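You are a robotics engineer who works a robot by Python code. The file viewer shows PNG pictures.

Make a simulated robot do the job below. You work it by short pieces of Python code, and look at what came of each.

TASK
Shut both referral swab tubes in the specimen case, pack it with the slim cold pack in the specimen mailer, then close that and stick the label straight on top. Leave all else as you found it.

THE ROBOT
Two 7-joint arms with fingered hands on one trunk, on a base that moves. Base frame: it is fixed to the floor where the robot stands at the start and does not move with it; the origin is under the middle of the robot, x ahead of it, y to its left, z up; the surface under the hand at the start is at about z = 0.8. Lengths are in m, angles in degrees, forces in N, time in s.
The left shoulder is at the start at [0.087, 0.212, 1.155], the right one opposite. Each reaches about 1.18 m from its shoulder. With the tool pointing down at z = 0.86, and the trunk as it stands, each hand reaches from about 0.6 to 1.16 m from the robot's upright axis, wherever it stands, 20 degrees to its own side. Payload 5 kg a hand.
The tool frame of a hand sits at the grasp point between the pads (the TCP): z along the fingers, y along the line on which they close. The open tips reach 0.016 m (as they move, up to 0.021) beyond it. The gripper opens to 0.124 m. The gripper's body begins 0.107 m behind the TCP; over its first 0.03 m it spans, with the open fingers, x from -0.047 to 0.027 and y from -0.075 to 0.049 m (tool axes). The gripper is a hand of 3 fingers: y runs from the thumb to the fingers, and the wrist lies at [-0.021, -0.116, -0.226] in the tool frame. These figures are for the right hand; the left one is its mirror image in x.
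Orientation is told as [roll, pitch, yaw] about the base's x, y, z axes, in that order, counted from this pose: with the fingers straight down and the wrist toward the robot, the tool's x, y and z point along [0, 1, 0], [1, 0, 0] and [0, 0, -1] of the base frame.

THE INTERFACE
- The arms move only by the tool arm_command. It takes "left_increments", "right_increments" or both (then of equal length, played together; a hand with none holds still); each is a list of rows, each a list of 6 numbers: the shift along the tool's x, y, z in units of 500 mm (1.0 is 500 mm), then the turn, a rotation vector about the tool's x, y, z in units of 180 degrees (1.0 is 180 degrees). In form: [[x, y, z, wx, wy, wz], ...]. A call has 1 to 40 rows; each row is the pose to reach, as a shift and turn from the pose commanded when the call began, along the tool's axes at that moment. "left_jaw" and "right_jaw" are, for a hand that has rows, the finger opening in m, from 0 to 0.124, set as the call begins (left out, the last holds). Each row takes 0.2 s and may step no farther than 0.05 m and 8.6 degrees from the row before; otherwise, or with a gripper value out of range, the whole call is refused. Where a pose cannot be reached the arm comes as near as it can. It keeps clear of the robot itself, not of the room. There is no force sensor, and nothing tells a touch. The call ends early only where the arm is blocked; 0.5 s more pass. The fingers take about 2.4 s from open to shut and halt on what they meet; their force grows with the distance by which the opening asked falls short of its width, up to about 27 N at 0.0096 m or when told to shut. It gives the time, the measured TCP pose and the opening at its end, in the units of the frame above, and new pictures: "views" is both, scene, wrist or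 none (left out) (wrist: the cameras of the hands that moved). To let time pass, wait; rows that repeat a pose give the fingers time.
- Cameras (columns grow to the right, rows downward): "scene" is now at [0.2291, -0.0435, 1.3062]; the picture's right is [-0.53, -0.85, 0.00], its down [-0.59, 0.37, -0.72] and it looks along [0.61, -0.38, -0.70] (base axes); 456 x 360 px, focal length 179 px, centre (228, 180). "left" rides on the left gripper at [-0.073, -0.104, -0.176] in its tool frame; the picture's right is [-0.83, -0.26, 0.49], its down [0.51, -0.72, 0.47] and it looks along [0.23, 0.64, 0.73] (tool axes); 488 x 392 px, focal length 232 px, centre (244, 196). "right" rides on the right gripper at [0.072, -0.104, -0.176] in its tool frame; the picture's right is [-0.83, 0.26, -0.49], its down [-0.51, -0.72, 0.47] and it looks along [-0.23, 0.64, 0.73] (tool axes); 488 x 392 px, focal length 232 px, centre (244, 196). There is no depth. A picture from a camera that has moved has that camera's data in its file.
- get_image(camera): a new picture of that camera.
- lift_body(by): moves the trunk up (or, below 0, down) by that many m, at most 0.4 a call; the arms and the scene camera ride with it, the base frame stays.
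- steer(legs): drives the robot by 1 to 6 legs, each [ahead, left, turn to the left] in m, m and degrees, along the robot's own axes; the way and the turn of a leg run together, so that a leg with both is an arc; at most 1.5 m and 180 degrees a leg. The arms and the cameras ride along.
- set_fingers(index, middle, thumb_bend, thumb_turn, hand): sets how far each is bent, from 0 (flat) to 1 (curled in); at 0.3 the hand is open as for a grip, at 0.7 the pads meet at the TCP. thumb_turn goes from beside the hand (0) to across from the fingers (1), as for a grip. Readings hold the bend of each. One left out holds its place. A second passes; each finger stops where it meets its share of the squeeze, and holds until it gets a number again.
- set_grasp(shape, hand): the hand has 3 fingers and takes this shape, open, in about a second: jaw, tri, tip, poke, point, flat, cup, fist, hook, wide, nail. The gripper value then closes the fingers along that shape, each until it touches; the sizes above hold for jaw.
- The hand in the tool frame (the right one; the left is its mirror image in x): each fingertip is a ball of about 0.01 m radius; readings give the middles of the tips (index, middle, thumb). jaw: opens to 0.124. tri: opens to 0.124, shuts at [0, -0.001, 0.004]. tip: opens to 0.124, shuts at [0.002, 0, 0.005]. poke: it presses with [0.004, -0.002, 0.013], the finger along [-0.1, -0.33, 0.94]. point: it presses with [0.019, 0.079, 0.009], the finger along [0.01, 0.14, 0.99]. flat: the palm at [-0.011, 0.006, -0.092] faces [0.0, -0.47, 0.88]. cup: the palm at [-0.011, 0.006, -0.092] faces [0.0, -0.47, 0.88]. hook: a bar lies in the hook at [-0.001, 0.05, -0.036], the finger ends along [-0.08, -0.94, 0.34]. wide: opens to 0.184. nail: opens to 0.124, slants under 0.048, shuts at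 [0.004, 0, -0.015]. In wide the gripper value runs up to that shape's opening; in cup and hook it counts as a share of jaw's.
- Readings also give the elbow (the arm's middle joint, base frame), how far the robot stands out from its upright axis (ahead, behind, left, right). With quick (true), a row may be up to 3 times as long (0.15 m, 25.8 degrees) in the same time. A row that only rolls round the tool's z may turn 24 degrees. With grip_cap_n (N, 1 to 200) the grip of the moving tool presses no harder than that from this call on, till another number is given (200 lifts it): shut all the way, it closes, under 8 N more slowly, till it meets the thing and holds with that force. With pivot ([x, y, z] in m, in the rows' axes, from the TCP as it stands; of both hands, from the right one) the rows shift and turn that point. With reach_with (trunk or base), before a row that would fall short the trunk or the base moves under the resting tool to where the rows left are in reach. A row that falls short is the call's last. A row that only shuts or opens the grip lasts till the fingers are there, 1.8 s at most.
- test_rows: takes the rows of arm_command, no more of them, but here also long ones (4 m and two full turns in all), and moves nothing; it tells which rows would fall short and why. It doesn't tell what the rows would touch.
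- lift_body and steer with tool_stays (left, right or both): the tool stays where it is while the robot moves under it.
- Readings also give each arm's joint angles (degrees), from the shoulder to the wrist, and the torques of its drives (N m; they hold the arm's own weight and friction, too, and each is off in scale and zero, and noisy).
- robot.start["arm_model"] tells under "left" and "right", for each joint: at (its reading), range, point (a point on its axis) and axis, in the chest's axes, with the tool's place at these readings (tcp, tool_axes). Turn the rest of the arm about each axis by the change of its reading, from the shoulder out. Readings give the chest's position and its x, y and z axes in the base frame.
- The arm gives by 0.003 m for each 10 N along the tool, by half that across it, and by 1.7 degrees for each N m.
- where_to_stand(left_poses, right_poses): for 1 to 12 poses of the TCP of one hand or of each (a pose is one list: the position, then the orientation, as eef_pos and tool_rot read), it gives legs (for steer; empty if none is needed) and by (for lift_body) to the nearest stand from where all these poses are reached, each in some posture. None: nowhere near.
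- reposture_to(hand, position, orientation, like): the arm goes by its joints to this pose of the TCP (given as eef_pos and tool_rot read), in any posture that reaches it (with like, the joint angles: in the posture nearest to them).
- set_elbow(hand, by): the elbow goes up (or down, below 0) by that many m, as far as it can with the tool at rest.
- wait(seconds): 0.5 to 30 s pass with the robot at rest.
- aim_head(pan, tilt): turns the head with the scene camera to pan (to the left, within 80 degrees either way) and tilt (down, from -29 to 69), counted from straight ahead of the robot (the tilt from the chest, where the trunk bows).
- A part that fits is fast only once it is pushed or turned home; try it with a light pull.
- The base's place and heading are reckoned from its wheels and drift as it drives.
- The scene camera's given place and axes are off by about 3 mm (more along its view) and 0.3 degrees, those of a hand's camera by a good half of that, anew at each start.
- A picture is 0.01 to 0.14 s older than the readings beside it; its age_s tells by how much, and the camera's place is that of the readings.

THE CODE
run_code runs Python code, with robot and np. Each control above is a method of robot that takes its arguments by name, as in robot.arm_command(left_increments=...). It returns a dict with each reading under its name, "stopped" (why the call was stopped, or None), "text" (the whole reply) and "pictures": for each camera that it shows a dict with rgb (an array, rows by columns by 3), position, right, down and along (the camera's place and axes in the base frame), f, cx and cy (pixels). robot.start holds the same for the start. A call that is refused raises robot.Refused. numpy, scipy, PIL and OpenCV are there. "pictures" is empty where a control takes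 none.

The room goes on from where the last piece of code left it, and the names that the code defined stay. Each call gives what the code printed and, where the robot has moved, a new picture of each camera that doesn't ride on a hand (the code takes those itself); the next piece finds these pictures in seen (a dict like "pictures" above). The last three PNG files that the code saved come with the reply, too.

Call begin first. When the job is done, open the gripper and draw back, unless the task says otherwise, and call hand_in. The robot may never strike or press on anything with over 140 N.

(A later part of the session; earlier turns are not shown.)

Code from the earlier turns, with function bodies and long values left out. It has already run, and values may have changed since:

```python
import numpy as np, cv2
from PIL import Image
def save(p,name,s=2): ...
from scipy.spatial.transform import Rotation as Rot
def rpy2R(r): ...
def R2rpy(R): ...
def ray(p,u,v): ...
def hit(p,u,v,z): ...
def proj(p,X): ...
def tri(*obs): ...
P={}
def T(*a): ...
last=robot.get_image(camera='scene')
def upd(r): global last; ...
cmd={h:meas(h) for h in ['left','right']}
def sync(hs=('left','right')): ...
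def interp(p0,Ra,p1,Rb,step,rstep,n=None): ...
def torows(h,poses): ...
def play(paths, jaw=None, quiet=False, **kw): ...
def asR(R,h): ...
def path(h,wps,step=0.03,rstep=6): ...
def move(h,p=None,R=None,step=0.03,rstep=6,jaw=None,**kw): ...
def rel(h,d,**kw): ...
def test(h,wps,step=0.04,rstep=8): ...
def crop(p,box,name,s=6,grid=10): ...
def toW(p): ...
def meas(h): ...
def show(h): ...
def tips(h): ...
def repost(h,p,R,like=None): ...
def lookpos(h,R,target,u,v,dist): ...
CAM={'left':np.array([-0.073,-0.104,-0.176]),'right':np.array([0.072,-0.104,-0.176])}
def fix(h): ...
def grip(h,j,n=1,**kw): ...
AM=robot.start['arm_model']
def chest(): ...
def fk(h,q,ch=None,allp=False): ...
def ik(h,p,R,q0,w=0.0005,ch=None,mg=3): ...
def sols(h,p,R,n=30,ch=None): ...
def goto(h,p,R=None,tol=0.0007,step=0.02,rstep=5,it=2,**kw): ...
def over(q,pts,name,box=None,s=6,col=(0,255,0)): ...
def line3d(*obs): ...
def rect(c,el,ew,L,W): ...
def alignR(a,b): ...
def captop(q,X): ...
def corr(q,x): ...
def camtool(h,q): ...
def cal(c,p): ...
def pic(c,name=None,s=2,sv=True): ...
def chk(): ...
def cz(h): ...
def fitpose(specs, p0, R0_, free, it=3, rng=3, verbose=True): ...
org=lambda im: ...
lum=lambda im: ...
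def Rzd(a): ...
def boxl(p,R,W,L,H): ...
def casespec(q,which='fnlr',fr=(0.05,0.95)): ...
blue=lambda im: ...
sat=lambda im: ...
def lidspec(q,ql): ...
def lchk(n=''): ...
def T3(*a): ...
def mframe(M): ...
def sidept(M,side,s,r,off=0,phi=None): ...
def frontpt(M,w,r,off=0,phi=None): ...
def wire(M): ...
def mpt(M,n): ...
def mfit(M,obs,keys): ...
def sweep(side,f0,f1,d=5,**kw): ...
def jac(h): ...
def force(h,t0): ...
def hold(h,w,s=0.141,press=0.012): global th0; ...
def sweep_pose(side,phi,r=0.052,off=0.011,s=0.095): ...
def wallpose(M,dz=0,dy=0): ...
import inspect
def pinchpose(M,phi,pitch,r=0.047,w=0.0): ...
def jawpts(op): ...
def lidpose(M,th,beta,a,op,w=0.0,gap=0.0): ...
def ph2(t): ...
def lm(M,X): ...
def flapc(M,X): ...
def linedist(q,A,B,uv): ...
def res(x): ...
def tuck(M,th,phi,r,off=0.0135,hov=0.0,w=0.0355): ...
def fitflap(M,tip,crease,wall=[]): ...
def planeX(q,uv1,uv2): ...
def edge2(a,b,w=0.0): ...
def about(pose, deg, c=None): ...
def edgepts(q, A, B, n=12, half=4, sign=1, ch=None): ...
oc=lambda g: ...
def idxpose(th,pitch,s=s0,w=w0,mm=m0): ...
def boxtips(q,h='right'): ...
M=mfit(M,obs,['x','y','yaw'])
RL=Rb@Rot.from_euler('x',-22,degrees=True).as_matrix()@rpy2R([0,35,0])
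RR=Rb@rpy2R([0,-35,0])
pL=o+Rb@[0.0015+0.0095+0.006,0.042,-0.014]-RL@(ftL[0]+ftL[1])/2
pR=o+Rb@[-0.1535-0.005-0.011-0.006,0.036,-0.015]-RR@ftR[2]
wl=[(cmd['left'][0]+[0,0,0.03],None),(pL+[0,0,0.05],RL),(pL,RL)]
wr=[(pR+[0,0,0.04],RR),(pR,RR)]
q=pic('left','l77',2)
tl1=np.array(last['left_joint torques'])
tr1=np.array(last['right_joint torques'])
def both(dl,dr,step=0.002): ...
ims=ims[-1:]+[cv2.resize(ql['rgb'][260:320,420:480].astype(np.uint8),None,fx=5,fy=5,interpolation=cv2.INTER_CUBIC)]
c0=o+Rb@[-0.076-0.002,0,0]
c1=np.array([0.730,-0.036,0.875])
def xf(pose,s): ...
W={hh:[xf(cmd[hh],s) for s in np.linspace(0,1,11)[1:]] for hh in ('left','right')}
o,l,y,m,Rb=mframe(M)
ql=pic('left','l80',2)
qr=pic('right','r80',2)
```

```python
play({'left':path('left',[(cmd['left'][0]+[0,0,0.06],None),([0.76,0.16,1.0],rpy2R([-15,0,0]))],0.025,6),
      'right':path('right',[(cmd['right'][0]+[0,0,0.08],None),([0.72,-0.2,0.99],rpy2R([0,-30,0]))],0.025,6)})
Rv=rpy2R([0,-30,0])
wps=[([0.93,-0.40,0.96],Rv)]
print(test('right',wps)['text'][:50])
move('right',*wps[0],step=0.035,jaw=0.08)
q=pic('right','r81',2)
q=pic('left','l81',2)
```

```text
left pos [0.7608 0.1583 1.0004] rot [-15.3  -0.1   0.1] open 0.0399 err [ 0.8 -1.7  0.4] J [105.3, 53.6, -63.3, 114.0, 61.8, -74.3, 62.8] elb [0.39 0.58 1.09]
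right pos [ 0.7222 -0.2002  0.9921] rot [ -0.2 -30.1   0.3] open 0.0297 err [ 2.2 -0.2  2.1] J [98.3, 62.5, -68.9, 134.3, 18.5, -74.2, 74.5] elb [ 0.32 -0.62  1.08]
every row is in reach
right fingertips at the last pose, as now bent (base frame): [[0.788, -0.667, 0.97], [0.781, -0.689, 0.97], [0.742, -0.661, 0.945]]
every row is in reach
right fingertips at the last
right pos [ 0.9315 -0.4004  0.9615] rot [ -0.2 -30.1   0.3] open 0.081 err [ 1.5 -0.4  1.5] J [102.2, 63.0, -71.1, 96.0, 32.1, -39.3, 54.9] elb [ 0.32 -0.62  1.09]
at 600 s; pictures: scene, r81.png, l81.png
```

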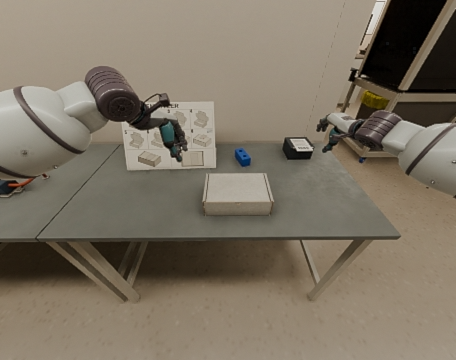

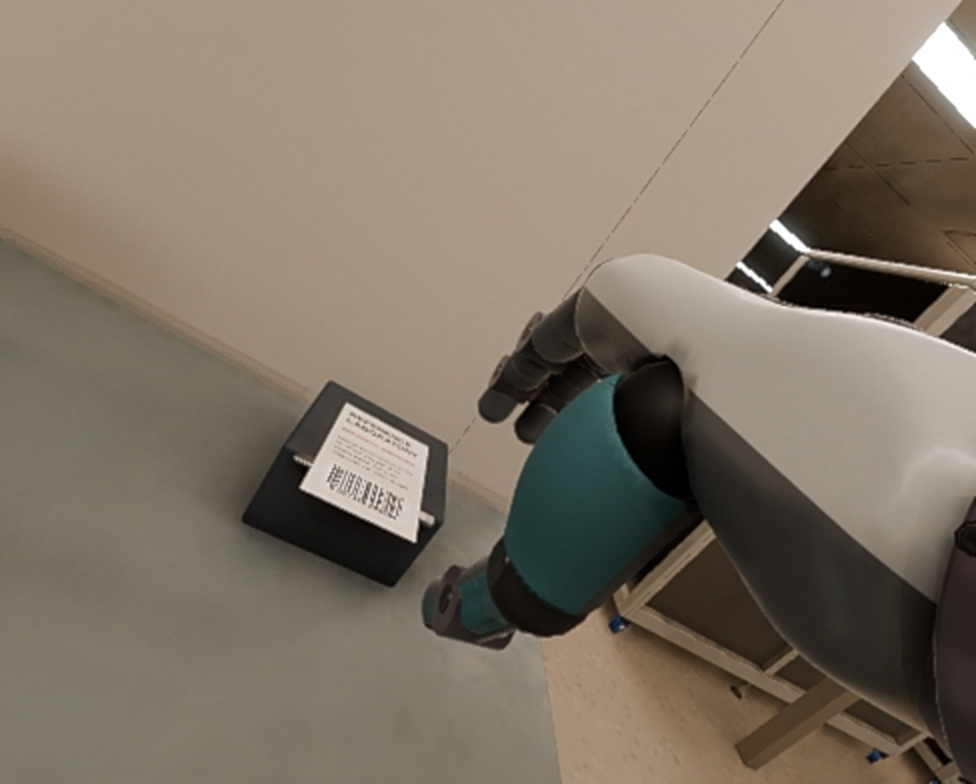

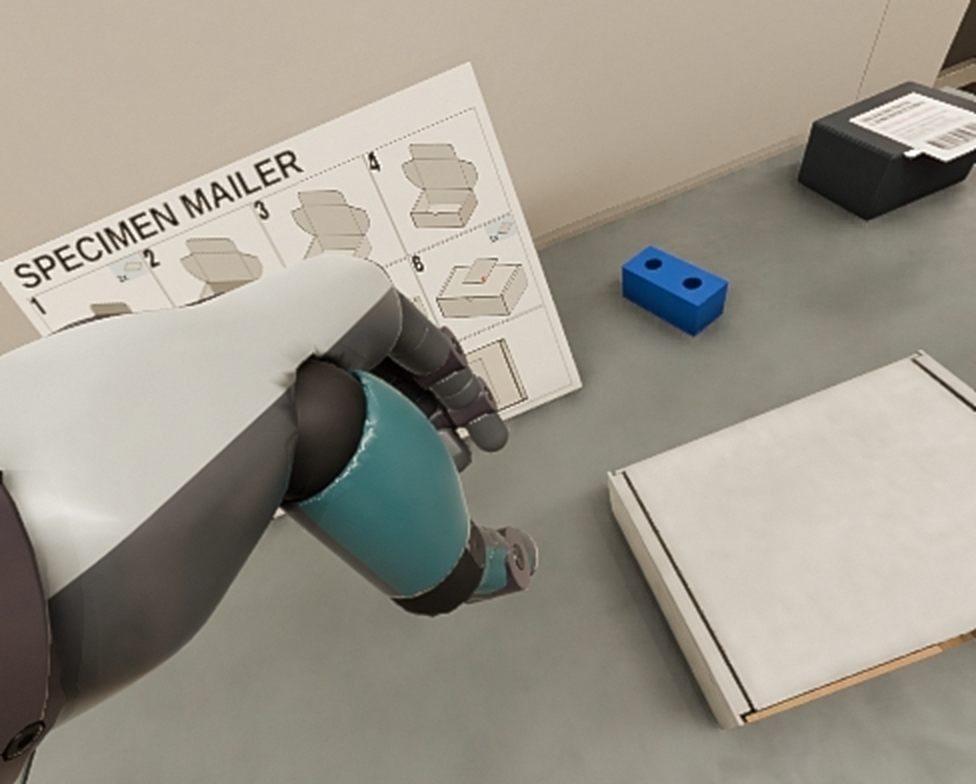

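```python
Rv=rpy2R([0,5,0])
p=lookpos('right',Rv,[1.03,-0.362,0.876],150,240,0.25);print(p)
move('right',p,Rv,step=0.03)
q=pic('right','r82',2)
Rv=rpy2R([0,-55,0])
wps=[([0.93,-0.37,0.97],rpy2R([0,-30,0])),([0.91,-0.40,0.92],Rv)]
print(test('right',wps)['text'][:50])
play({'right':path('right',wps,0.03,6)})
q=pic('right','r83',2)
crop(P['r81'],(115,180,235,300),'a.png',s=8)
```

```text
[ 1.0479 -0.4358  0.9315]
right pos [ 1.0498 -0.4359  0.9342] rot [-0.2  4.9 -0. ] open 0.0811 err [ 1.9 -0.1  2.7] J [117.9, 31.3, -74.5, 33.5, 76.0, -62.2, 1.3] elb [ 0.51 -0.43  1.14]
every row is in reach
right fingertips at the last pose, as now bent (base frame): [[0.776, -0.663, 0.959], [0.769, -0.685, 0.959], [0.718, -0.653, 0.877]]
every row is in reach
right fingertips at the last
right pos [ 0.9112 -0.3991  0.9206] rot [  0.1 -55.    0.3] open 0.0811 err [1.2 0.9 0.6] J [74.8, 62.6, -54.2, 100.1, -31.1, -32.1, 100.8] elb [ 0.27 -0.63  1.  ]
at 605 s; pictures: scene, r82.png, r83.png, a.png
```

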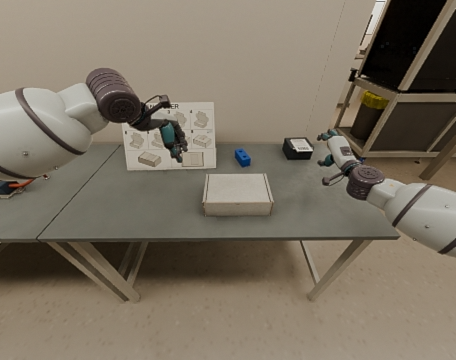

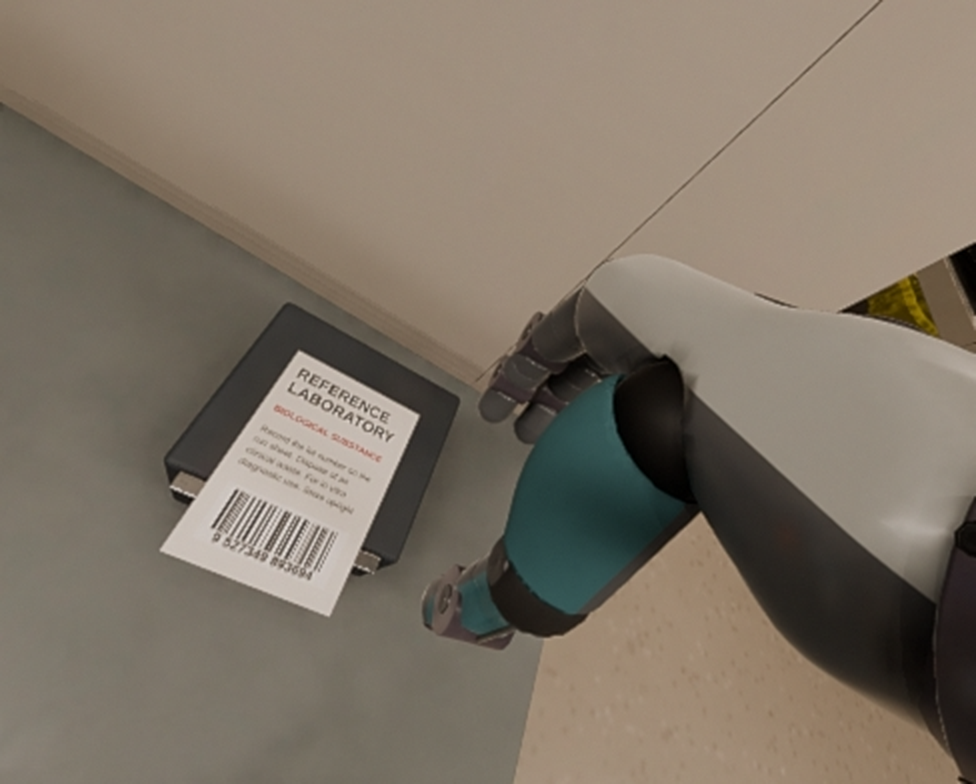

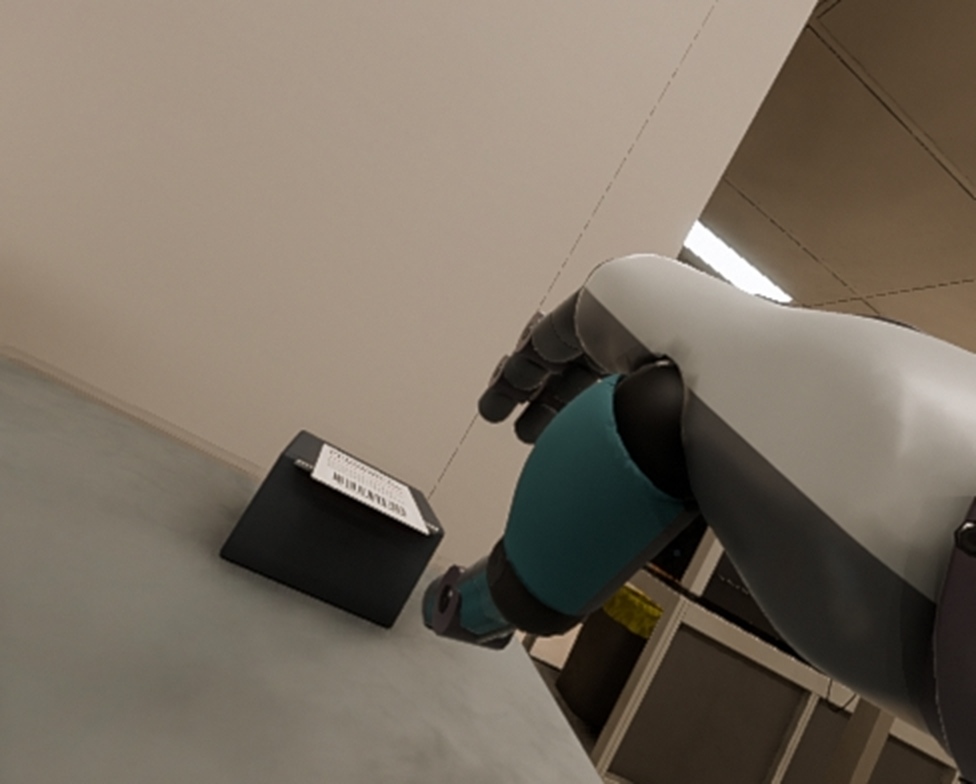

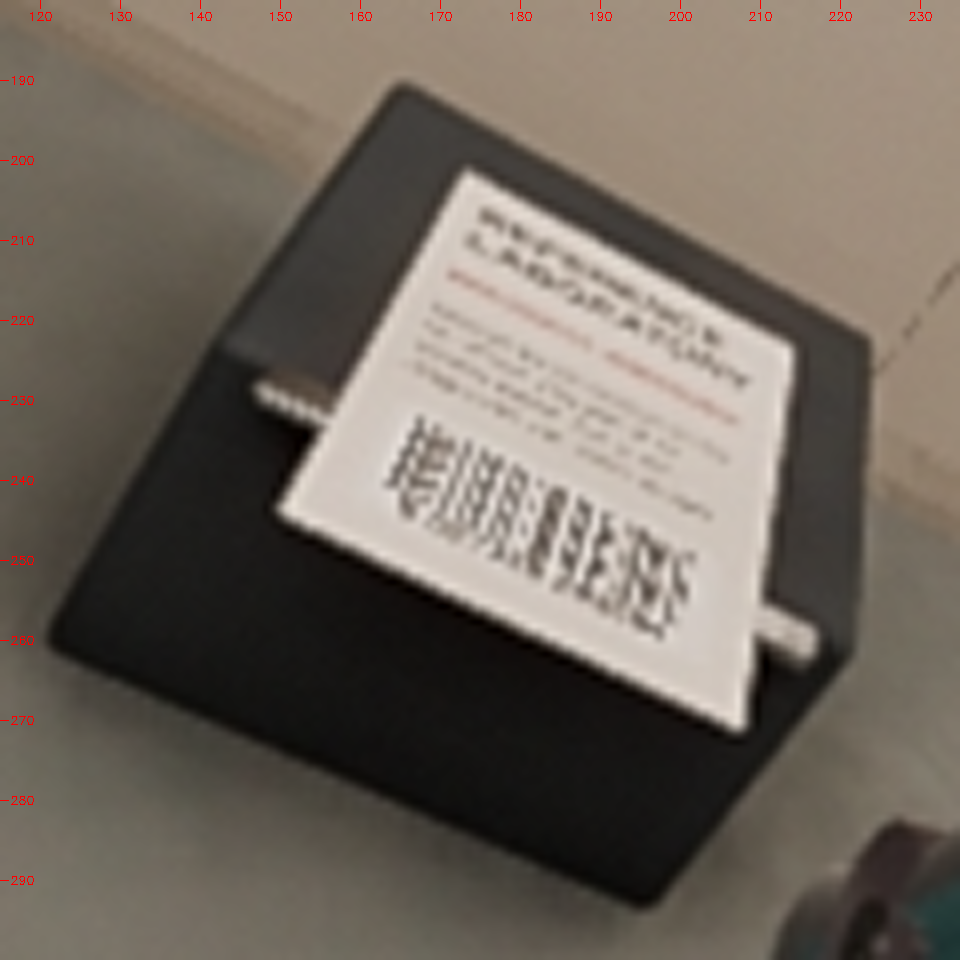

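```python
def quad(q,c,half=2.5,m=0.15):
    c=[np.array(x,float) for x in c];L=[]
    ctr=np.mean(c,0)
    for i in range(4):
        A,B=c[i],c[(i+1)%4];d=B-A;nn=np.array([-d[1],d[0]]);sg=1 if nn@(ctr-A)>0 else -1
        L.append(edgepts(q,A+m*d,B-m*d,n=14,half=half,sign=sg))
    out=[]
    for i in range(4):
        (a,b),(c_,d_)=L[i-1],L[i];H=lambda p:np.r_[p,1]
        X=np.cross(np.cross(H(a),H(b)),np.cross(H(c_),H(d_)));out.append(X[:2]/X[2])
    return np.array(out)
Q={'r81':quad(P['r81'],[(173,201),(214.5,223),(208,271.5),(149.5,244)]),
   'r82':quad(P['r82'],[(149,175),(210,206.5),(165,308.5),(80,275.5)]),
   'r83':quad(P['r83'],[(162,222),(204,244),(215,267),(155.5,238)],half=1.5)}
print(Q)
LC=np.array([tri(*[(P[k],*Q[k][i]) for k in Q])[0] for i in range(4)]);print(LC)
for i in range(4): print(tri(*[(P[k],*Q[k][i]) for k in Q])[1], np.linalg.norm(LC[i]-LC[(i+1)%4]))
T((P['r81'],146.5,229),(P['r82'],85,244),(P['r83'],147,231));T((P['r81'],216.5,262),(P['r82'],186,286.5),(P['r83'],219,266))
T((P['r81'],120.5,260),(P['r83'],110,277.5));T((P['r81'],196,294),(P['r83'],195,314.5))
crop(P['r82'],(70,140,240,320),'a.png',s=5)
```

```text
{'r81': array([[173.1612, 201.1838],
       [214.4014, 223.5489],
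       [207.7424, 271.6492],
       [149.6446, 244.2397]]), 'r82': array([[149.3465, 174.9789],
       [210.0686, 207.6036],
       [164.7911, 308.5469],
       [ 79.5218, 275.3852]]), 'r83': array([[162.0873, 221.6503],
       [204.1841, 243.8629],
       [215.2063, 267.8497],
       [155.6903, 238.3041]])}
[[ 1.0954 -0.3236  0.8759]
 [ 1.0984 -0.4009  0.8756]
 [ 0.9832 -0.4054  0.8747]
 [ 0.9805 -0.328   0.8746]]
[array([ 0.2, -0.3]), array([0.2, 0.4]), array([-0.4,  0. ])] 0.07739372143138144
[array([ 0.2, -0.2]), array([0.4, 0.5]), array([-0.6, -0.1])] 0.11527412411759298
[array([ 0.2, -0.3]), array([0.8, 1. ]), array([-1. , -0.1])] 0.07746338278530986
[array([ 0.3, -0.5]), array([0.5, 0.7]), array([-0.7,  0. ])] 0.11496590094311945
[ 1.0047 -0.3151  0.8725] [array([0.1, 0. ]), array([0.2, 0.2]), array([-0.3, -0.2])]
[ 1.0083 -0.4154  0.8739] [array([-0.1,  0.3]), array([1.2, 0.8]), array([-1. , -0.6])]
[ 1.0123 -0.3065  0.8027] [array([0.4, 0.2]), array([-0.4, -0.2])]
[ 1.0157 -0.4232  0.8022] [array([0.2, 0.1]), array([-0.3, -0.2])]
at 605 s; pictures: a.png
```

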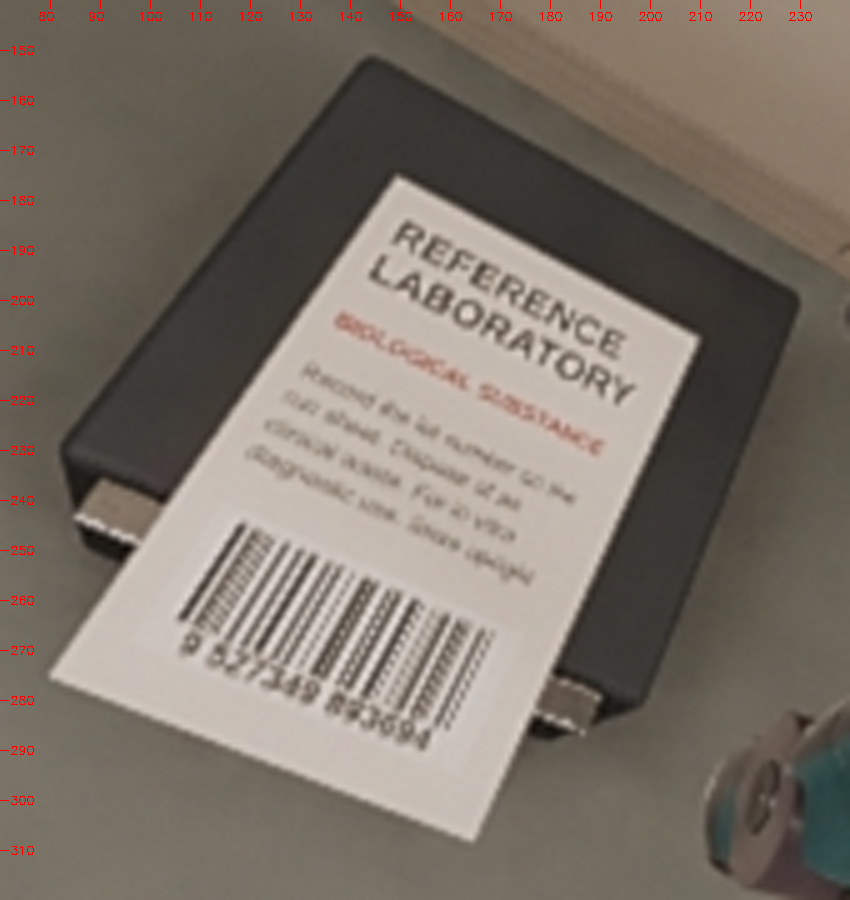

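```python
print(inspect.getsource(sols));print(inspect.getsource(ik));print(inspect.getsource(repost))
print([ (j['range']) for j in robot.start['arm_model']['right']['joints']] if 'joints' in robot.start['arm_model']['right'] else robot.start['arm_model']['right'])
def Rflip(slope,yaw=0): return Rzd(yaw)@rpy2R([0,-90+slope,0])@Rot.from_euler('z',180,degrees=True).as_matrix()
for nm,p,R in [('flip disp',[0.9885,-0.366,0.875],Rflip(0,2.2)),('flip box',[0.68,-0.036,0.912],Rflip(15)),('thumb disp',[0.9885,-0.366,0.875],Rzd(2.2)@rpy2R([0,-68,0])),('thumb box',[0.68,-0.036,0.915],rpy2R([0,-68,0]))]:
    print(nm); s=sols('right',np.array(p),R); 
    if s is not None:
        for x in s[:6]: print('  ',x)
```

```text
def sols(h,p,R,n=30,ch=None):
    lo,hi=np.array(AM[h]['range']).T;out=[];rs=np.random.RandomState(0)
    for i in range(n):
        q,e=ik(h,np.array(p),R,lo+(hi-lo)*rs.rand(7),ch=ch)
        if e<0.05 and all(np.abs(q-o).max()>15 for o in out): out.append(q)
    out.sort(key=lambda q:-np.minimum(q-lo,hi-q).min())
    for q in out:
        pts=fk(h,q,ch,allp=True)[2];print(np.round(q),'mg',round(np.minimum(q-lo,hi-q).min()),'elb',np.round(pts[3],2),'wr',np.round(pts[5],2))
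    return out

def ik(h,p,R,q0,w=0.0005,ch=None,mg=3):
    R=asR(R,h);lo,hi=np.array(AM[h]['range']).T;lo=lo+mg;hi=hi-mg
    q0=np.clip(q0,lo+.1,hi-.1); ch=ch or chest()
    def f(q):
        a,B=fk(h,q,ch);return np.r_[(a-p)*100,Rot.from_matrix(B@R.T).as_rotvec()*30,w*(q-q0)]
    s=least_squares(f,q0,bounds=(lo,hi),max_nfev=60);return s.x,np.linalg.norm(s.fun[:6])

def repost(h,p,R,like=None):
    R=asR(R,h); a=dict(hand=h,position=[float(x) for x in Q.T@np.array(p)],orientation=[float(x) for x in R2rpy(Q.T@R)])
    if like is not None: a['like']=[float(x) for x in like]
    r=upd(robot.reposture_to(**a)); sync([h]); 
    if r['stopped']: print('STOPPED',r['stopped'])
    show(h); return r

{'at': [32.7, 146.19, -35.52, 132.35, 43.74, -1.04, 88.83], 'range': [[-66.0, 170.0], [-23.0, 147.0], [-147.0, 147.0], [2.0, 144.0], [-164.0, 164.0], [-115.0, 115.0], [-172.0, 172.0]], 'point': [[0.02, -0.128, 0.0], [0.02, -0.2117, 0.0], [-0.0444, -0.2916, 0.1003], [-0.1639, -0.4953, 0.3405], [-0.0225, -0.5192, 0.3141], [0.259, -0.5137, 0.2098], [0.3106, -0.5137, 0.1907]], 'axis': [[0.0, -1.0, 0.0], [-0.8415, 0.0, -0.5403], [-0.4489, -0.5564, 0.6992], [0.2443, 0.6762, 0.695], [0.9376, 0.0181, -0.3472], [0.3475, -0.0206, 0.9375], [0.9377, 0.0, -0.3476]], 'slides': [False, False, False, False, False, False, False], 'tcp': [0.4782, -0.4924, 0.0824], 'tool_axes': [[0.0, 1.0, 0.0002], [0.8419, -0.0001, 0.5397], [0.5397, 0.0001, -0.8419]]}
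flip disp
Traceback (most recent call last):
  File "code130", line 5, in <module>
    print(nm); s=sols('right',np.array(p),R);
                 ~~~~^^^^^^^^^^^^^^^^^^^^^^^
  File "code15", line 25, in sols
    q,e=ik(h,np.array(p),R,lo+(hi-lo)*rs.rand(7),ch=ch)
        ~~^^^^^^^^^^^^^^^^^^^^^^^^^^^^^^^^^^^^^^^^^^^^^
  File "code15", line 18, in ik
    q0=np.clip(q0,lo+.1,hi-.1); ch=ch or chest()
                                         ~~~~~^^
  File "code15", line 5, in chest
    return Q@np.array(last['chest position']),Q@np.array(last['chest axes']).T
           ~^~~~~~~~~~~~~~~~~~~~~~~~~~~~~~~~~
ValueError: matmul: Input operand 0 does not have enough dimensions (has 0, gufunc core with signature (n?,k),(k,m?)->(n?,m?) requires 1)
at 605 s; pictures: none, as the robot has not moved
```

```python
LQ=Q; Q=Rzd(18)
show('right'); q=pic('right','chk',2,False); print(q['position'],P['r83']['position'])
for nm,p,R in [('flip disp',[0.9885,-0.366,0.875],Rflip(0,2.2)),('flip box',[0.68,-0.036,0.912],Rflip(15)),('thumb disp',[0.9885,-0.366,0.875],Rzd(2.2)@rpy2R([0,-68,0])),('thumb box',[0.68,-0.036,0.915],rpy2R([0,-68,0]))]:
    print(nm); s=sols('right',np.array(p),R,n=20)
```

```text
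right pos [ 0.9112 -0.3991  0.9206] rot [  0.1 -55.    0.3] open 0.0811 err [1.2 0.9 0.6] J [74.8, 62.6, -54.2, 100.1, -31.1, -32.1, 100.8] elb [ 0.27 -0.63  1.  ]
[ 0.7051 -0.3274  0.9381] [ 0.7051 -0.3274  0.9381]
flip disp
[ 105.   53.  -86.   88.   37.  -40. -124.] mg 48 elb [ 0.39 -0.57  1.08] wr [ 0.76 -0.35  0.99]
[  83.   48.  -53.   88.   35.  -49. -142.] mg 30 elb [ 0.37 -0.55  0.97] wr [ 0.76 -0.35  0.99]
[  82.   47.  -51.   88. -145.   50.   37.] mg 19 elb [ 0.36 -0.55  0.96] wr [ 0.76 -0.35  0.99]
[ 135.   46. -132.   88.   31.  -27.  -91.] mg 15 elb [ 0.43 -0.54  1.22] wr [ 0.76 -0.35  0.99]
[  73.   40.  -33.   88. -149.   56.   26.] mg 15 elb [ 0.36 -0.5   0.9 ] wr [ 0.76 -0.35  0.99]
[ 67.   1.  16.  88.   8. -71. 161.] mg 11 elb [ 0.39 -0.23  0.79] wr [ 0.76 -0.35  0.99]
[141. -14. 144.  88. -37. -41.  61.] mg 3 elb [ 0.54 -0.12  1.29] wr [ 0.76 -0.35  0.99]
[  66.   28.  -14.   88.   25.  -63. -169.] mg 3 elb [ 0.36 -0.43  0.83] wr [ 0.76 -0.35  0.99]
[-35. 144.  26.  88.  16. -21. -59.] mg 3 elb [ 0.46 -0.48  1.29] wr [ 0.76 -0.35  0.99]
[  65.   18.   -3.   88. -161.   67.    0.] mg 3 elb [ 0.36 -0.36  0.8 ] wr [ 0.76 -0.35  0.99]
[ 136.  -20.  134.   88.  144.   46. -109.] mg 3 elb [ 0.54 -0.07  1.25] wr [ 0.76 -0.35  0.99]
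flip box
[  81.   28.  -60.  129. -155.  108.   69.] mg 7 elb [ 0.43 -0.41  0.89] wr [ 0.49 -0.01  1.08]
[  73.   23.  -51.  129.   18. -112. -120.] mg 3 elb [ 0.4  -0.38  0.84] wr [ 0.49 -0.01  1.08]
[ 48. -10. -23. 129. 161. 111.  12.] mg 3 elb [ 0.25 -0.11  0.73] wr [ 0.49 -0.01  1.08]
[  49.   -9.  -24.  129.  -18. -112. -166.] mg 3 elb [ 0.25 -0.12  0.73] wr [ 0.49 -0.01  1.08]
thumb disp
[ 57.  24.  -7.  81.  53.   2. -27.] mg 47 elb [ 0.3  -0.41  0.78] wr [ 0.74 -0.4   0.85]
[56. 23. -6. 81. 10.  1. 14.] mg 46 elb [ 0.3  -0.4   0.78] wr [ 0.74 -0.4   0.85]
[ 56.  20.  -2.  81. -69.   3.  90.] mg 43 elb [ 0.3  -0.38  0.77] wr [ 0.74 -0.4   0.85]
[ 76.  49. -57.  81. -73. -33. 134.] mg 38 elb [ 0.33 -0.55  0.94] wr [ 0.74 -0.4   0.85]
[ 89.  53. -78.  81. -67. -42. 140.] mg 32 elb [ 0.36 -0.57  1.  ] wr [ 0.74 -0.4   0.85]
[ 58.   7.  14.  81.  85. -17. -79.] mg 30 elb [ 0.32 -0.28  0.75] wr [ 0.74 -0.4   0.85]
[-56. 135.  44.  81. 132.  64. -23.] mg 10 elb [ 0.44 -0.53  1.15] wr [ 0.74 -0.4   0.85]
[ 70. -14.  47.  81.  66. -43. -93.] mg 9 elb [ 0.39 -0.12  0.81] wr [ 0.74 -0.4   0.85]
[ 121.  -16.  130.   81.   22.  -82. -135.] mg 7 elb [ 0.55 -0.11  1.13] wr [ 0.74 -0.4   0.85]
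thumb box
[  34.   16.  -34.  129.  117.   42. -118.] mg 15 elb [ 0.13 -0.32  0.7 ] wr [ 0.43 -0.06  0.89]
[ 47.  29. -50. 129. -62. -60.  73.] mg 15 elb [ 0.22 -0.42  0.76] wr [ 0.43 -0.06  0.89]
[ 76.  40. -82. 129. -56. -84.  88.] mg 15 elb [ 0.36 -0.49  0.89] wr [ 0.43 -0.06  0.89]
[ 21. -10. -17. 129. -40. -17.  23.] mg 13 elb [ 0.03 -0.12  0.7 ] wr [ 0.43 -0.06  0.89]
[ 20. -16. -14. 129. -23. -13.   3.] mg 7 elb [ 0.02 -0.07  0.71] wr [ 0.43 -0.06  0.89]
[ 19. -20. -12. 129.  -5. -12. -18.] mg 3 elb [ 0.02 -0.04  0.72] wr [ 0.43 -0.06  0.89]
at 605 s; pictures: none, as the robot has not moved
```

```python
c0_,Rc_=chest();print(c0_,Rc_.round(2))
lo,hi=np.array(AM['right']['range']).T
qd=np.array([105,53,-86,88,37,-40,-124.])
def Rfl(slope,yaw,gy): return Rzd(yaw)@Rot.from_euler('y',slope,degrees=True).as_matrix()@Rflip(0,gy)
for dz,dx,gy in [(0,0,0),(0,0,15),(0,0,25),(0.1,0,0),(0.2,0,0),(0.1,0,15),(0,-0.1,0),(0,-0.15,0),(0.08,-0.1,0),(0,-0.1,12)]:
    ch=(c0_+[dx,0,dz],Rc_)
    q1,e1=ik('right',np.array([0.9885,-0.366,0.875]),Rfl(0,2.2,gy),qd,ch=ch)
    q2,e2=ik('right',np.array([0.68,-0.036,0.906]),Rfl(15,0,gy),q1,ch=ch,w=0.002)
    print(dz,dx,gy,q1.round(),round(e1,2),q2.round(),round(e2,2),fk('right',q2,ch,allp=True)[2][3].round(2))
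print([k for k in last if 'stand' in k or 'out' in k or 'behind' in k]); print(last['text'][-700:])
```

```text
[ 0.0685 -0.0011  1.1771] [[ 0.85 -0.    0.53]
 [ 0.    1.    0.  ]
 [-0.53  0.    0.85]]
0 0 0 [ 105.   53.  -86.   88.   37.  -40. -124.] 0.0 [108.  35. -88. 129.  39. -94. -88.] 0.0 [ 0.49 -0.46  1.07]
0 0 15 [ 108.   56.  -91.   84.   62.  -26. -153.] 0.0 [ 108.   43.  -89.  132.   40.  -78. -101.] 0.0 [ 0.45 -0.51  1.08]
0 0 25 [ 132.   52. -129.   82.   90.   -7. -169.] 1.59 [ 127.   46. -110.  132.   43.  -57. -100.] 0.0 [ 0.44 -0.54  1.19]
0.1 0 0 [  97.   50.  -85.   82.   29.  -34. -118.] 0.0 [ 95.  35. -88. 125.  26. -91. -91.] 0.0 [ 0.46 -0.46  1.08]
0.2 0 0 [  88.   45.  -82.   72.   20.  -28. -115.] 0.0 [ 83.  34. -86. 118.  15. -85. -95.] 0.0 [ 0.41 -0.45  1.1 ]
0.1 0 15 [ 106.   52. -100.   78.   52.  -16. -142.] 0.0 [102.  42. -96. 128.  29. -72. -98.] 0.0 [ 0.44 -0.51  1.14]
0 -0.1 0 [ 108.   42.  -87.   67.   49.  -34. -136.] 0.0 [111.  34. -89. 116.  42. -85. -96.] 0.0 [ 0.4  -0.45  1.09]
0 -0.15 0 [ 108.   35.  -84.   53.   57.  -31. -149.] 0.0 [ 110.   32.  -87.  108.   42.  -82. -101.] 0.0 [ 0.35 -0.44  1.08]
0.08 -0.1 0 [ 103.   39.  -88.   61.   45.  -28. -133.] 0.0 [104.  33. -90. 113.  34. -81. -95.] 0.0 [ 0.39 -0.44  1.11]
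0 -0.1 12 [ 109.   44.  -89.   63.   74.  -26. -166.] 0.0 [ 109.   39.  -87.  118.   44.  -74. -107.] 0.0 [ 0.37 -0.49  1.08]
["right joints allow a turn about the tool's z of", 'stands out']
pening: 0.0811
right_shape: jaw
right_bend: [0.44, 0.44, 0.44, 0.99]
right_fingertips: [[0.0081, 0.0488, 0.0053], [-0.0153, 0.0485, 0.0054], [-0.0003, -0.0514, 0.0042]]
right_joint angles: [74.8, 62.6, -54.2, 100.1, -31.1, -32.1, 100.8]
right_joint torques: [30.34, 20.71, 18.58, 7.05, -0.8, -0.2, 0.02]
right_elbow: [0.061, -0.6773, 0.999]
right joints allow a turn about the tool's z of: [180.0, -290.0]
trunk travel left (down, up): [-0.359, 0.204]
robot x, y, heading: [0.0031, -0.0013, -17.9]
stands out: [0.957, 0.282, 0.669, 0.714]
chest position: [0.0648, -0.0222, 1.1771]
chest axes: [[0.8062, -0.2614, -0.5308], [0.3084, 0.9513, 0.0], [0.5049, -0.1637, 0.8475]]
head pan, tilt: [-0.1, 40.0]
at 605 s; pictures: none, as the robot has not moved
```

```python
h='right'
move(h,[0.88,-0.37,1.06],rpy2R([0,-60,0]),step=0.03,jaw=0.04)
pA=np.array([0.90,-0.37,1.04]);RA=Rfl(10,2.2,0)
qa,e=ik(h,pA,RA,qd,w=0.002);print(qa,e)
q0=np.array(last['right_joint angles'])
for s in np.linspace(0,1,7):
    p_,R_,pts=fk(h,q0+(qa-q0)*s,allp=True);print(p_.round(3),(p_+R_@CAM[h]).round(3),pts[5].round(3))
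repost(h,pA,RA,like=qa)
q=pic('right','r84',2)
```

```text
right pos [ 0.8801 -0.3718  1.0625] rot [ -0.  -59.9   0.1] open 0.0394 err [ 0.1 -1.8  2.5] J [83.9, 67.7, -54.9, 111.3, -18.9, -38.8, 92.1] elb [ 0.26 -0.64  1.05]
[ 117.9065   61.9412  -81.4484  103.0766   60.3935  -62.4212 -135.2501] 0.00045207437036505433
[ 0.881 -0.373  1.064] [ 0.677 -0.301  1.063] [ 0.628 -0.394  1.077]
[ 0.891 -0.402  1.042] [ 0.692 -0.317  1.03 ] [ 0.642 -0.387  1.093]
[ 0.892 -0.426  1.03 ] [ 0.689 -0.351  1.014] [ 0.655 -0.38   1.11 ]
[ 0.893 -0.437  1.03 ] [ 0.68  -0.393  1.025] [ 0.667 -0.373  1.128]
[ 0.896 -0.432  1.035] [ 0.682 -0.431  1.064] [ 0.678 -0.367  1.149]
[ 0.902 -0.409  1.04 ] [ 0.705 -0.453  1.119] [ 0.688 -0.361  1.17 ]
[ 0.9  -0.37  1.04] [ 0.748 -0.448  1.173] [ 0.697 -0.356  1.193]
right pos [ 0.9005 -0.3709  1.04  ] rot [  -0.1   80.1 -178.2] open 0.04 err [0. 0. 0.] J [116.0, 61.8, -78.7, 103.0, 59.8, -63.4, -135.7] elb [ 0.34 -0.62  1.14]
at 613 s; pictures: scene, r84.png
```

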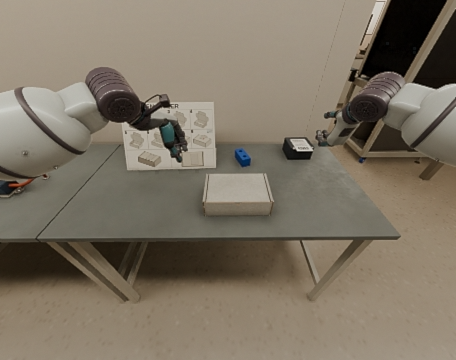

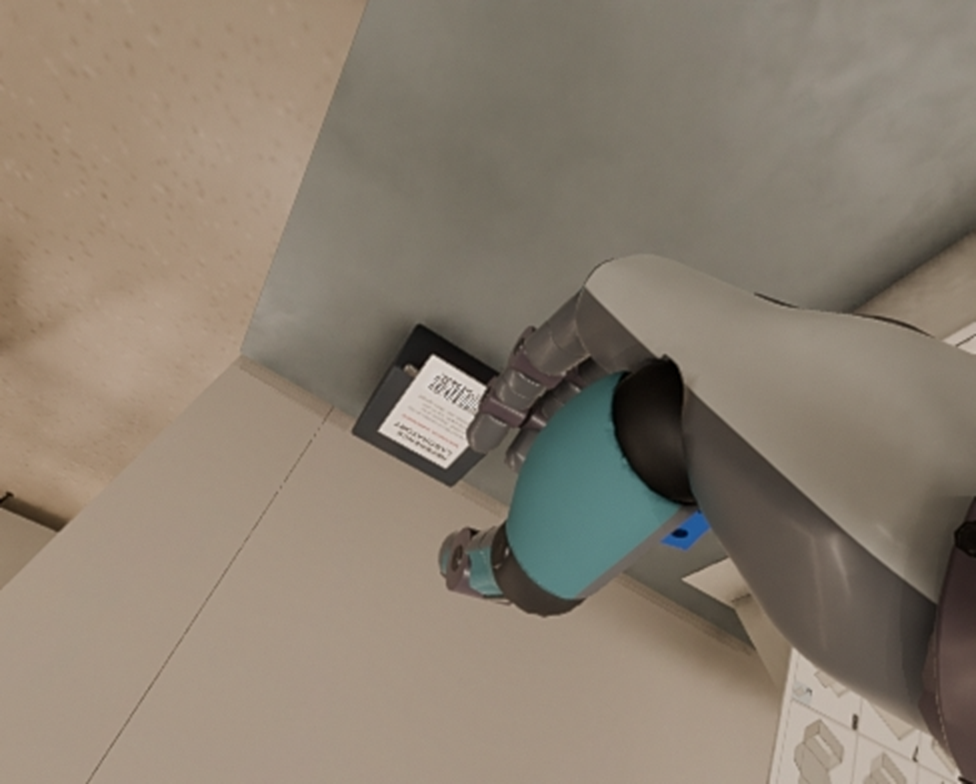

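```python
ax=(LC[0]+LC[1]-LC[2]-LC[3]);ax[2]=0;ax/=np.linalg.norm(ax);lyaw=np.degrees(np.arctan2(ax[1],ax[0]));print(lyaw)
near=(LC[2]+LC[3])/2;near[2]=0.875
RG=Rfl(0,lyaw,0);pG=near+ax*0.0108-RG@np.array([-0.002,0,0.0045]);print(pG)
wps=[(pG-ax*0.045+[0,0,0.04],RG),(pG-ax*0.035,RG)]
print(test(h,wps+[(pG,RG)])['text'][:40])
play({h:path(h,wps[:1],0.025,5)},jaw=0.028)
fix(h);goto(h,*wps[1],step=0.012)
q=pic('right','r85',2,False);over(q,[list(LC)+[LC[0]]],'r85.png',s=2)
print(last['right_fingertips'])
q=pic('scene','s85',2,False);crop(q,(270,110,370,190),'s85.png',s=8)
```

```text
2.216901889179022
[ 0.9882 -0.3684  0.875 ]
every row is in reach
right fingertips at the last pose, as now bent (base frame): [[0.828, -0.664, 0.845], [0.834, -0.641, 0.845], [0.83, -0.655, 0.906]]
every row is in reach
right fingertips a
right pos [ 0.9433 -0.3691  0.915 ] rot [ 78.7  89.8 -98.9] open 0.0284 err [0.  1.1 0. ] J [103.1, 58.8, -80.7, 97.4, 38.0, -45.5, -124.7] elb [ 0.35 -0.6   1.08]
right pos [ 0.9519 -0.3718  0.8746] rot [  62.9   89.9 -114.8] open 0.0284 err [-1.4 -2.  -0.4] J [100.3, 56.9, -81.0, 93.9, 35.1, -42.6, -123.5] elb [ 0.36 -0.59  1.06]
[[0.0088, 0.0233, 0.0056], [-0.0145, 0.0239, 0.0044], [-0.0001, -0.0254, 0.0035]]
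at 617 s; pictures: scene, r85.png, s85.png
```

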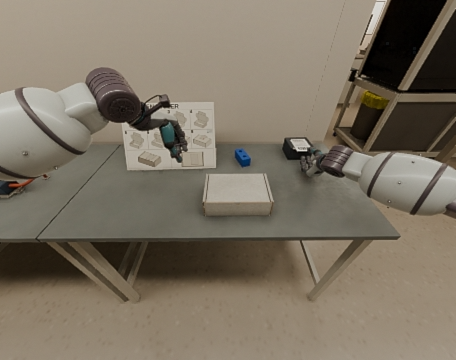

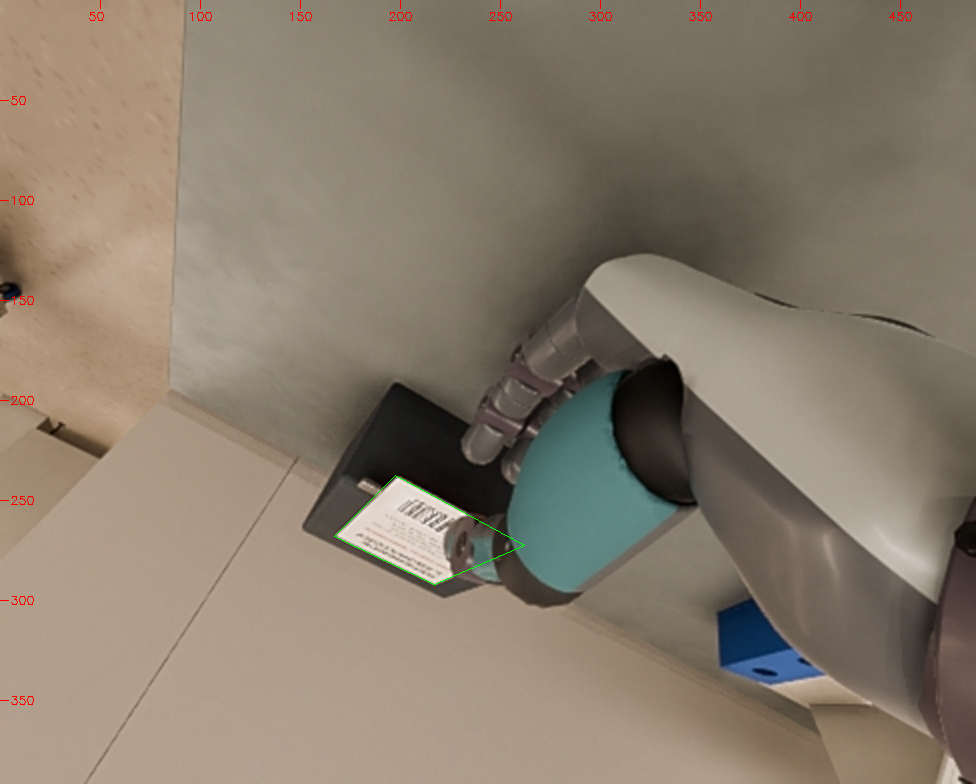

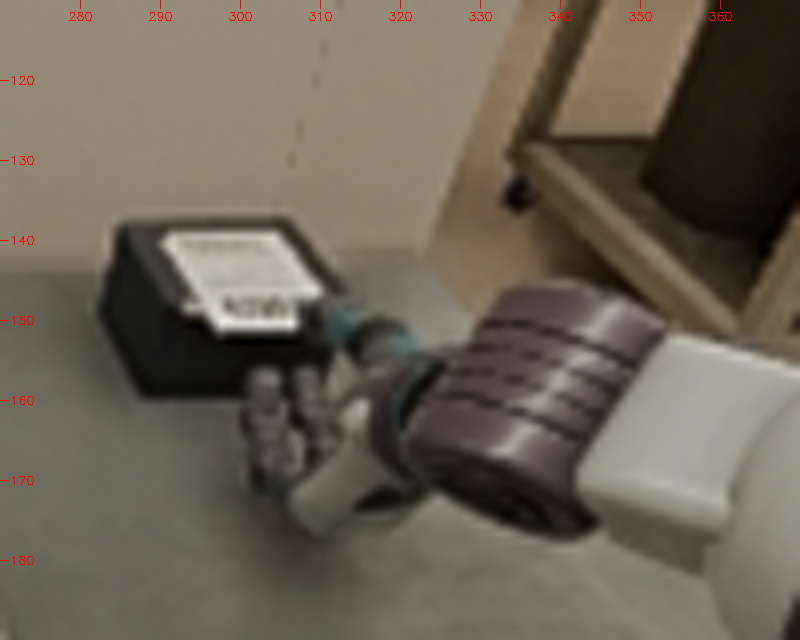

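```python
goto(h,pG,RG,step=0.008)
q=pic('right','r86a',2,False);over(q,[list(LC)+[LC[0]]],'r86a.png',box=(130,170,310,320),s=5)
grip(h,0.0,6,grip_cap_n=10)
upd(robot.wait(seconds=0.5));print(last['right_fingertips'],last['right_opening'])
q=pic('right','r86',2,False);over(q,[list(LC)+[LC[0]]],'r86.png',box=(130,170,310,320),s=5)
```

```text
right pos [ 0.9897 -0.3695  0.8747] rot [-82.8  89.6  99. ] open 0.0284 err [ 1.5 -1.1 -0.3] J [101.5, 53.1, -80.9, 87.5, 37.7, -41.1, -126.2] elb [ 0.38 -0.57  1.06]
right open 0.0 jaw [0.71, 0.71, 0.69, 1.0] [[0.0081, 0.004, 0.0047], [-0.0155, 0.0056, 0.0044], [0.0005, -0.0105, 0.0029]]
[[0.0081, 0.004, 0.0047], [-0.0155, 0.0056, 0.0044], [0.0005, -0.0105, 0.0029]] 0.0
at 623 s; pictures: scene, r86a.png, r86.png
```

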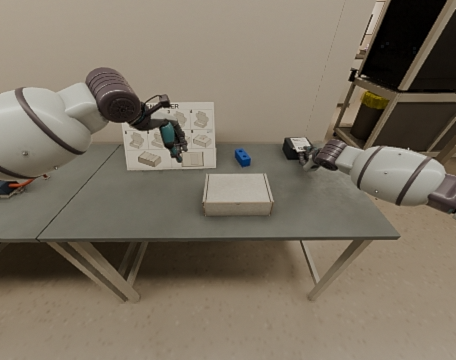

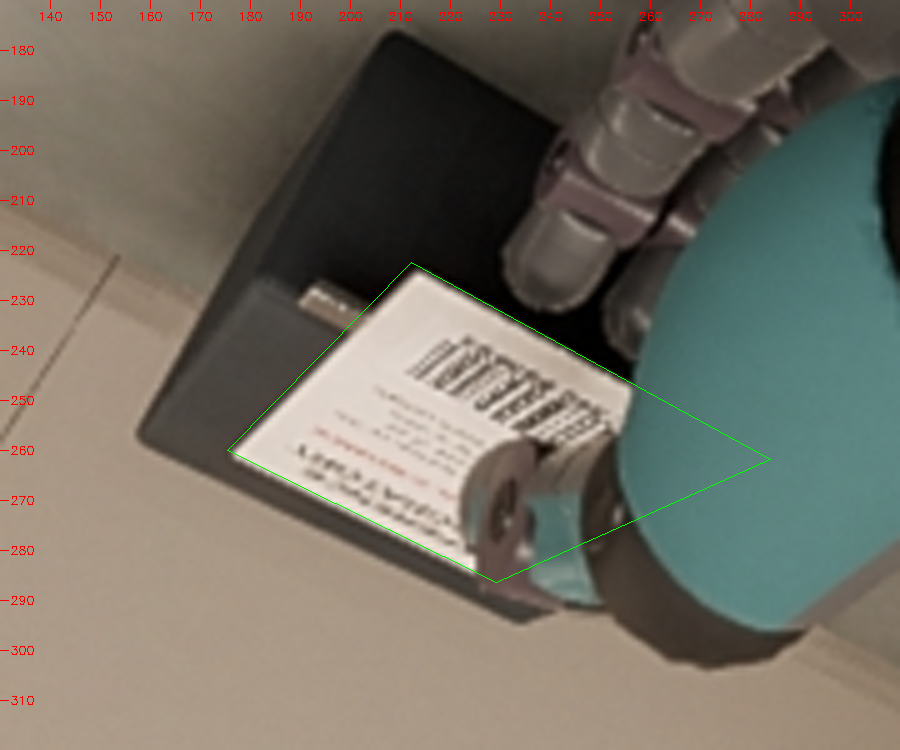

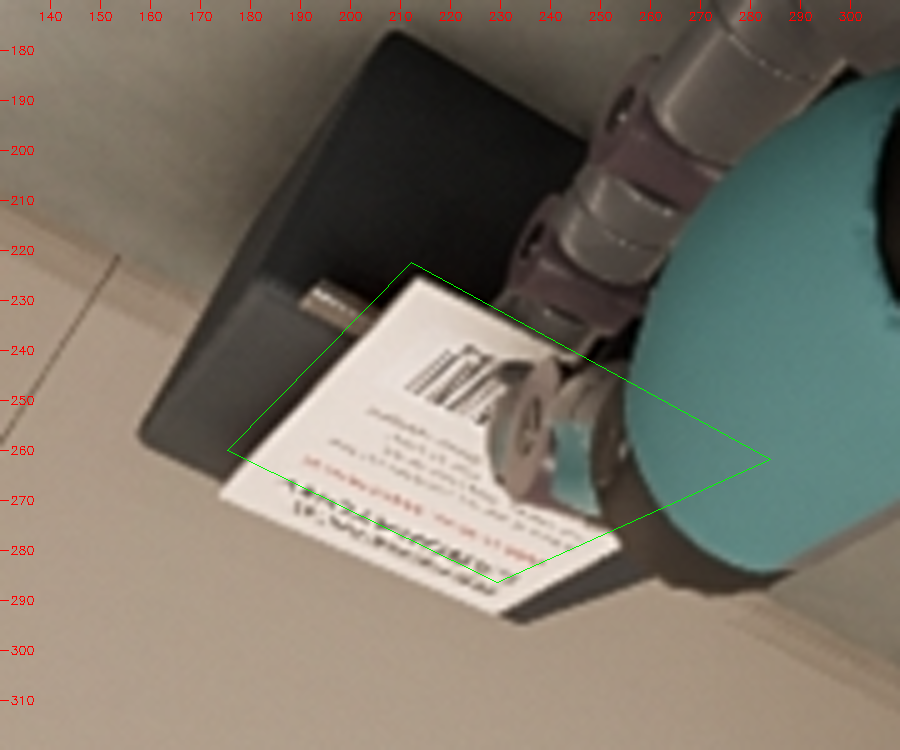

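```python
play({h:path(h,[(pG+[0,0,0.006]-ax*0.01,RG),(pG+[0,0,0.03]-ax*0.04,RG)],0.005,5)})
q=pic('right','r87',2,False);crop(q,(130,170,310,320),'r87.png',s=5)
play({h:path(h,[(pG+[0,0,0.08]-ax*0.12,RG)],0.015,5)})
q=pic('right','r88',2)
q=pic('scene','s88',2,False);crop(q,(270,110,370,190),'s88.png',s=8)
```

```text
right pos [ 0.9482 -0.3695  0.9046] rot [-81.4  89.6 100.3] open 0.0 err [-0.1  0.5 -0.4] J [102.0, 57.8, -79.8, 96.0, 37.5, -45.1, -124.4] elb [ 0.35 -0.6   1.07]
right pos [ 0.8673 -0.3736  0.9557] rot [-79.5  89.5 102.3] open 0.0 err [-1.  -0.5  0.7] J [104.0, 66.8, -79.3, 110.7, 38.5, -50.9, -121.2] elb [ 0.3  -0.64  1.1 ]
at 627 s; pictures: scene, r87.png, r88.png, s88.png
```

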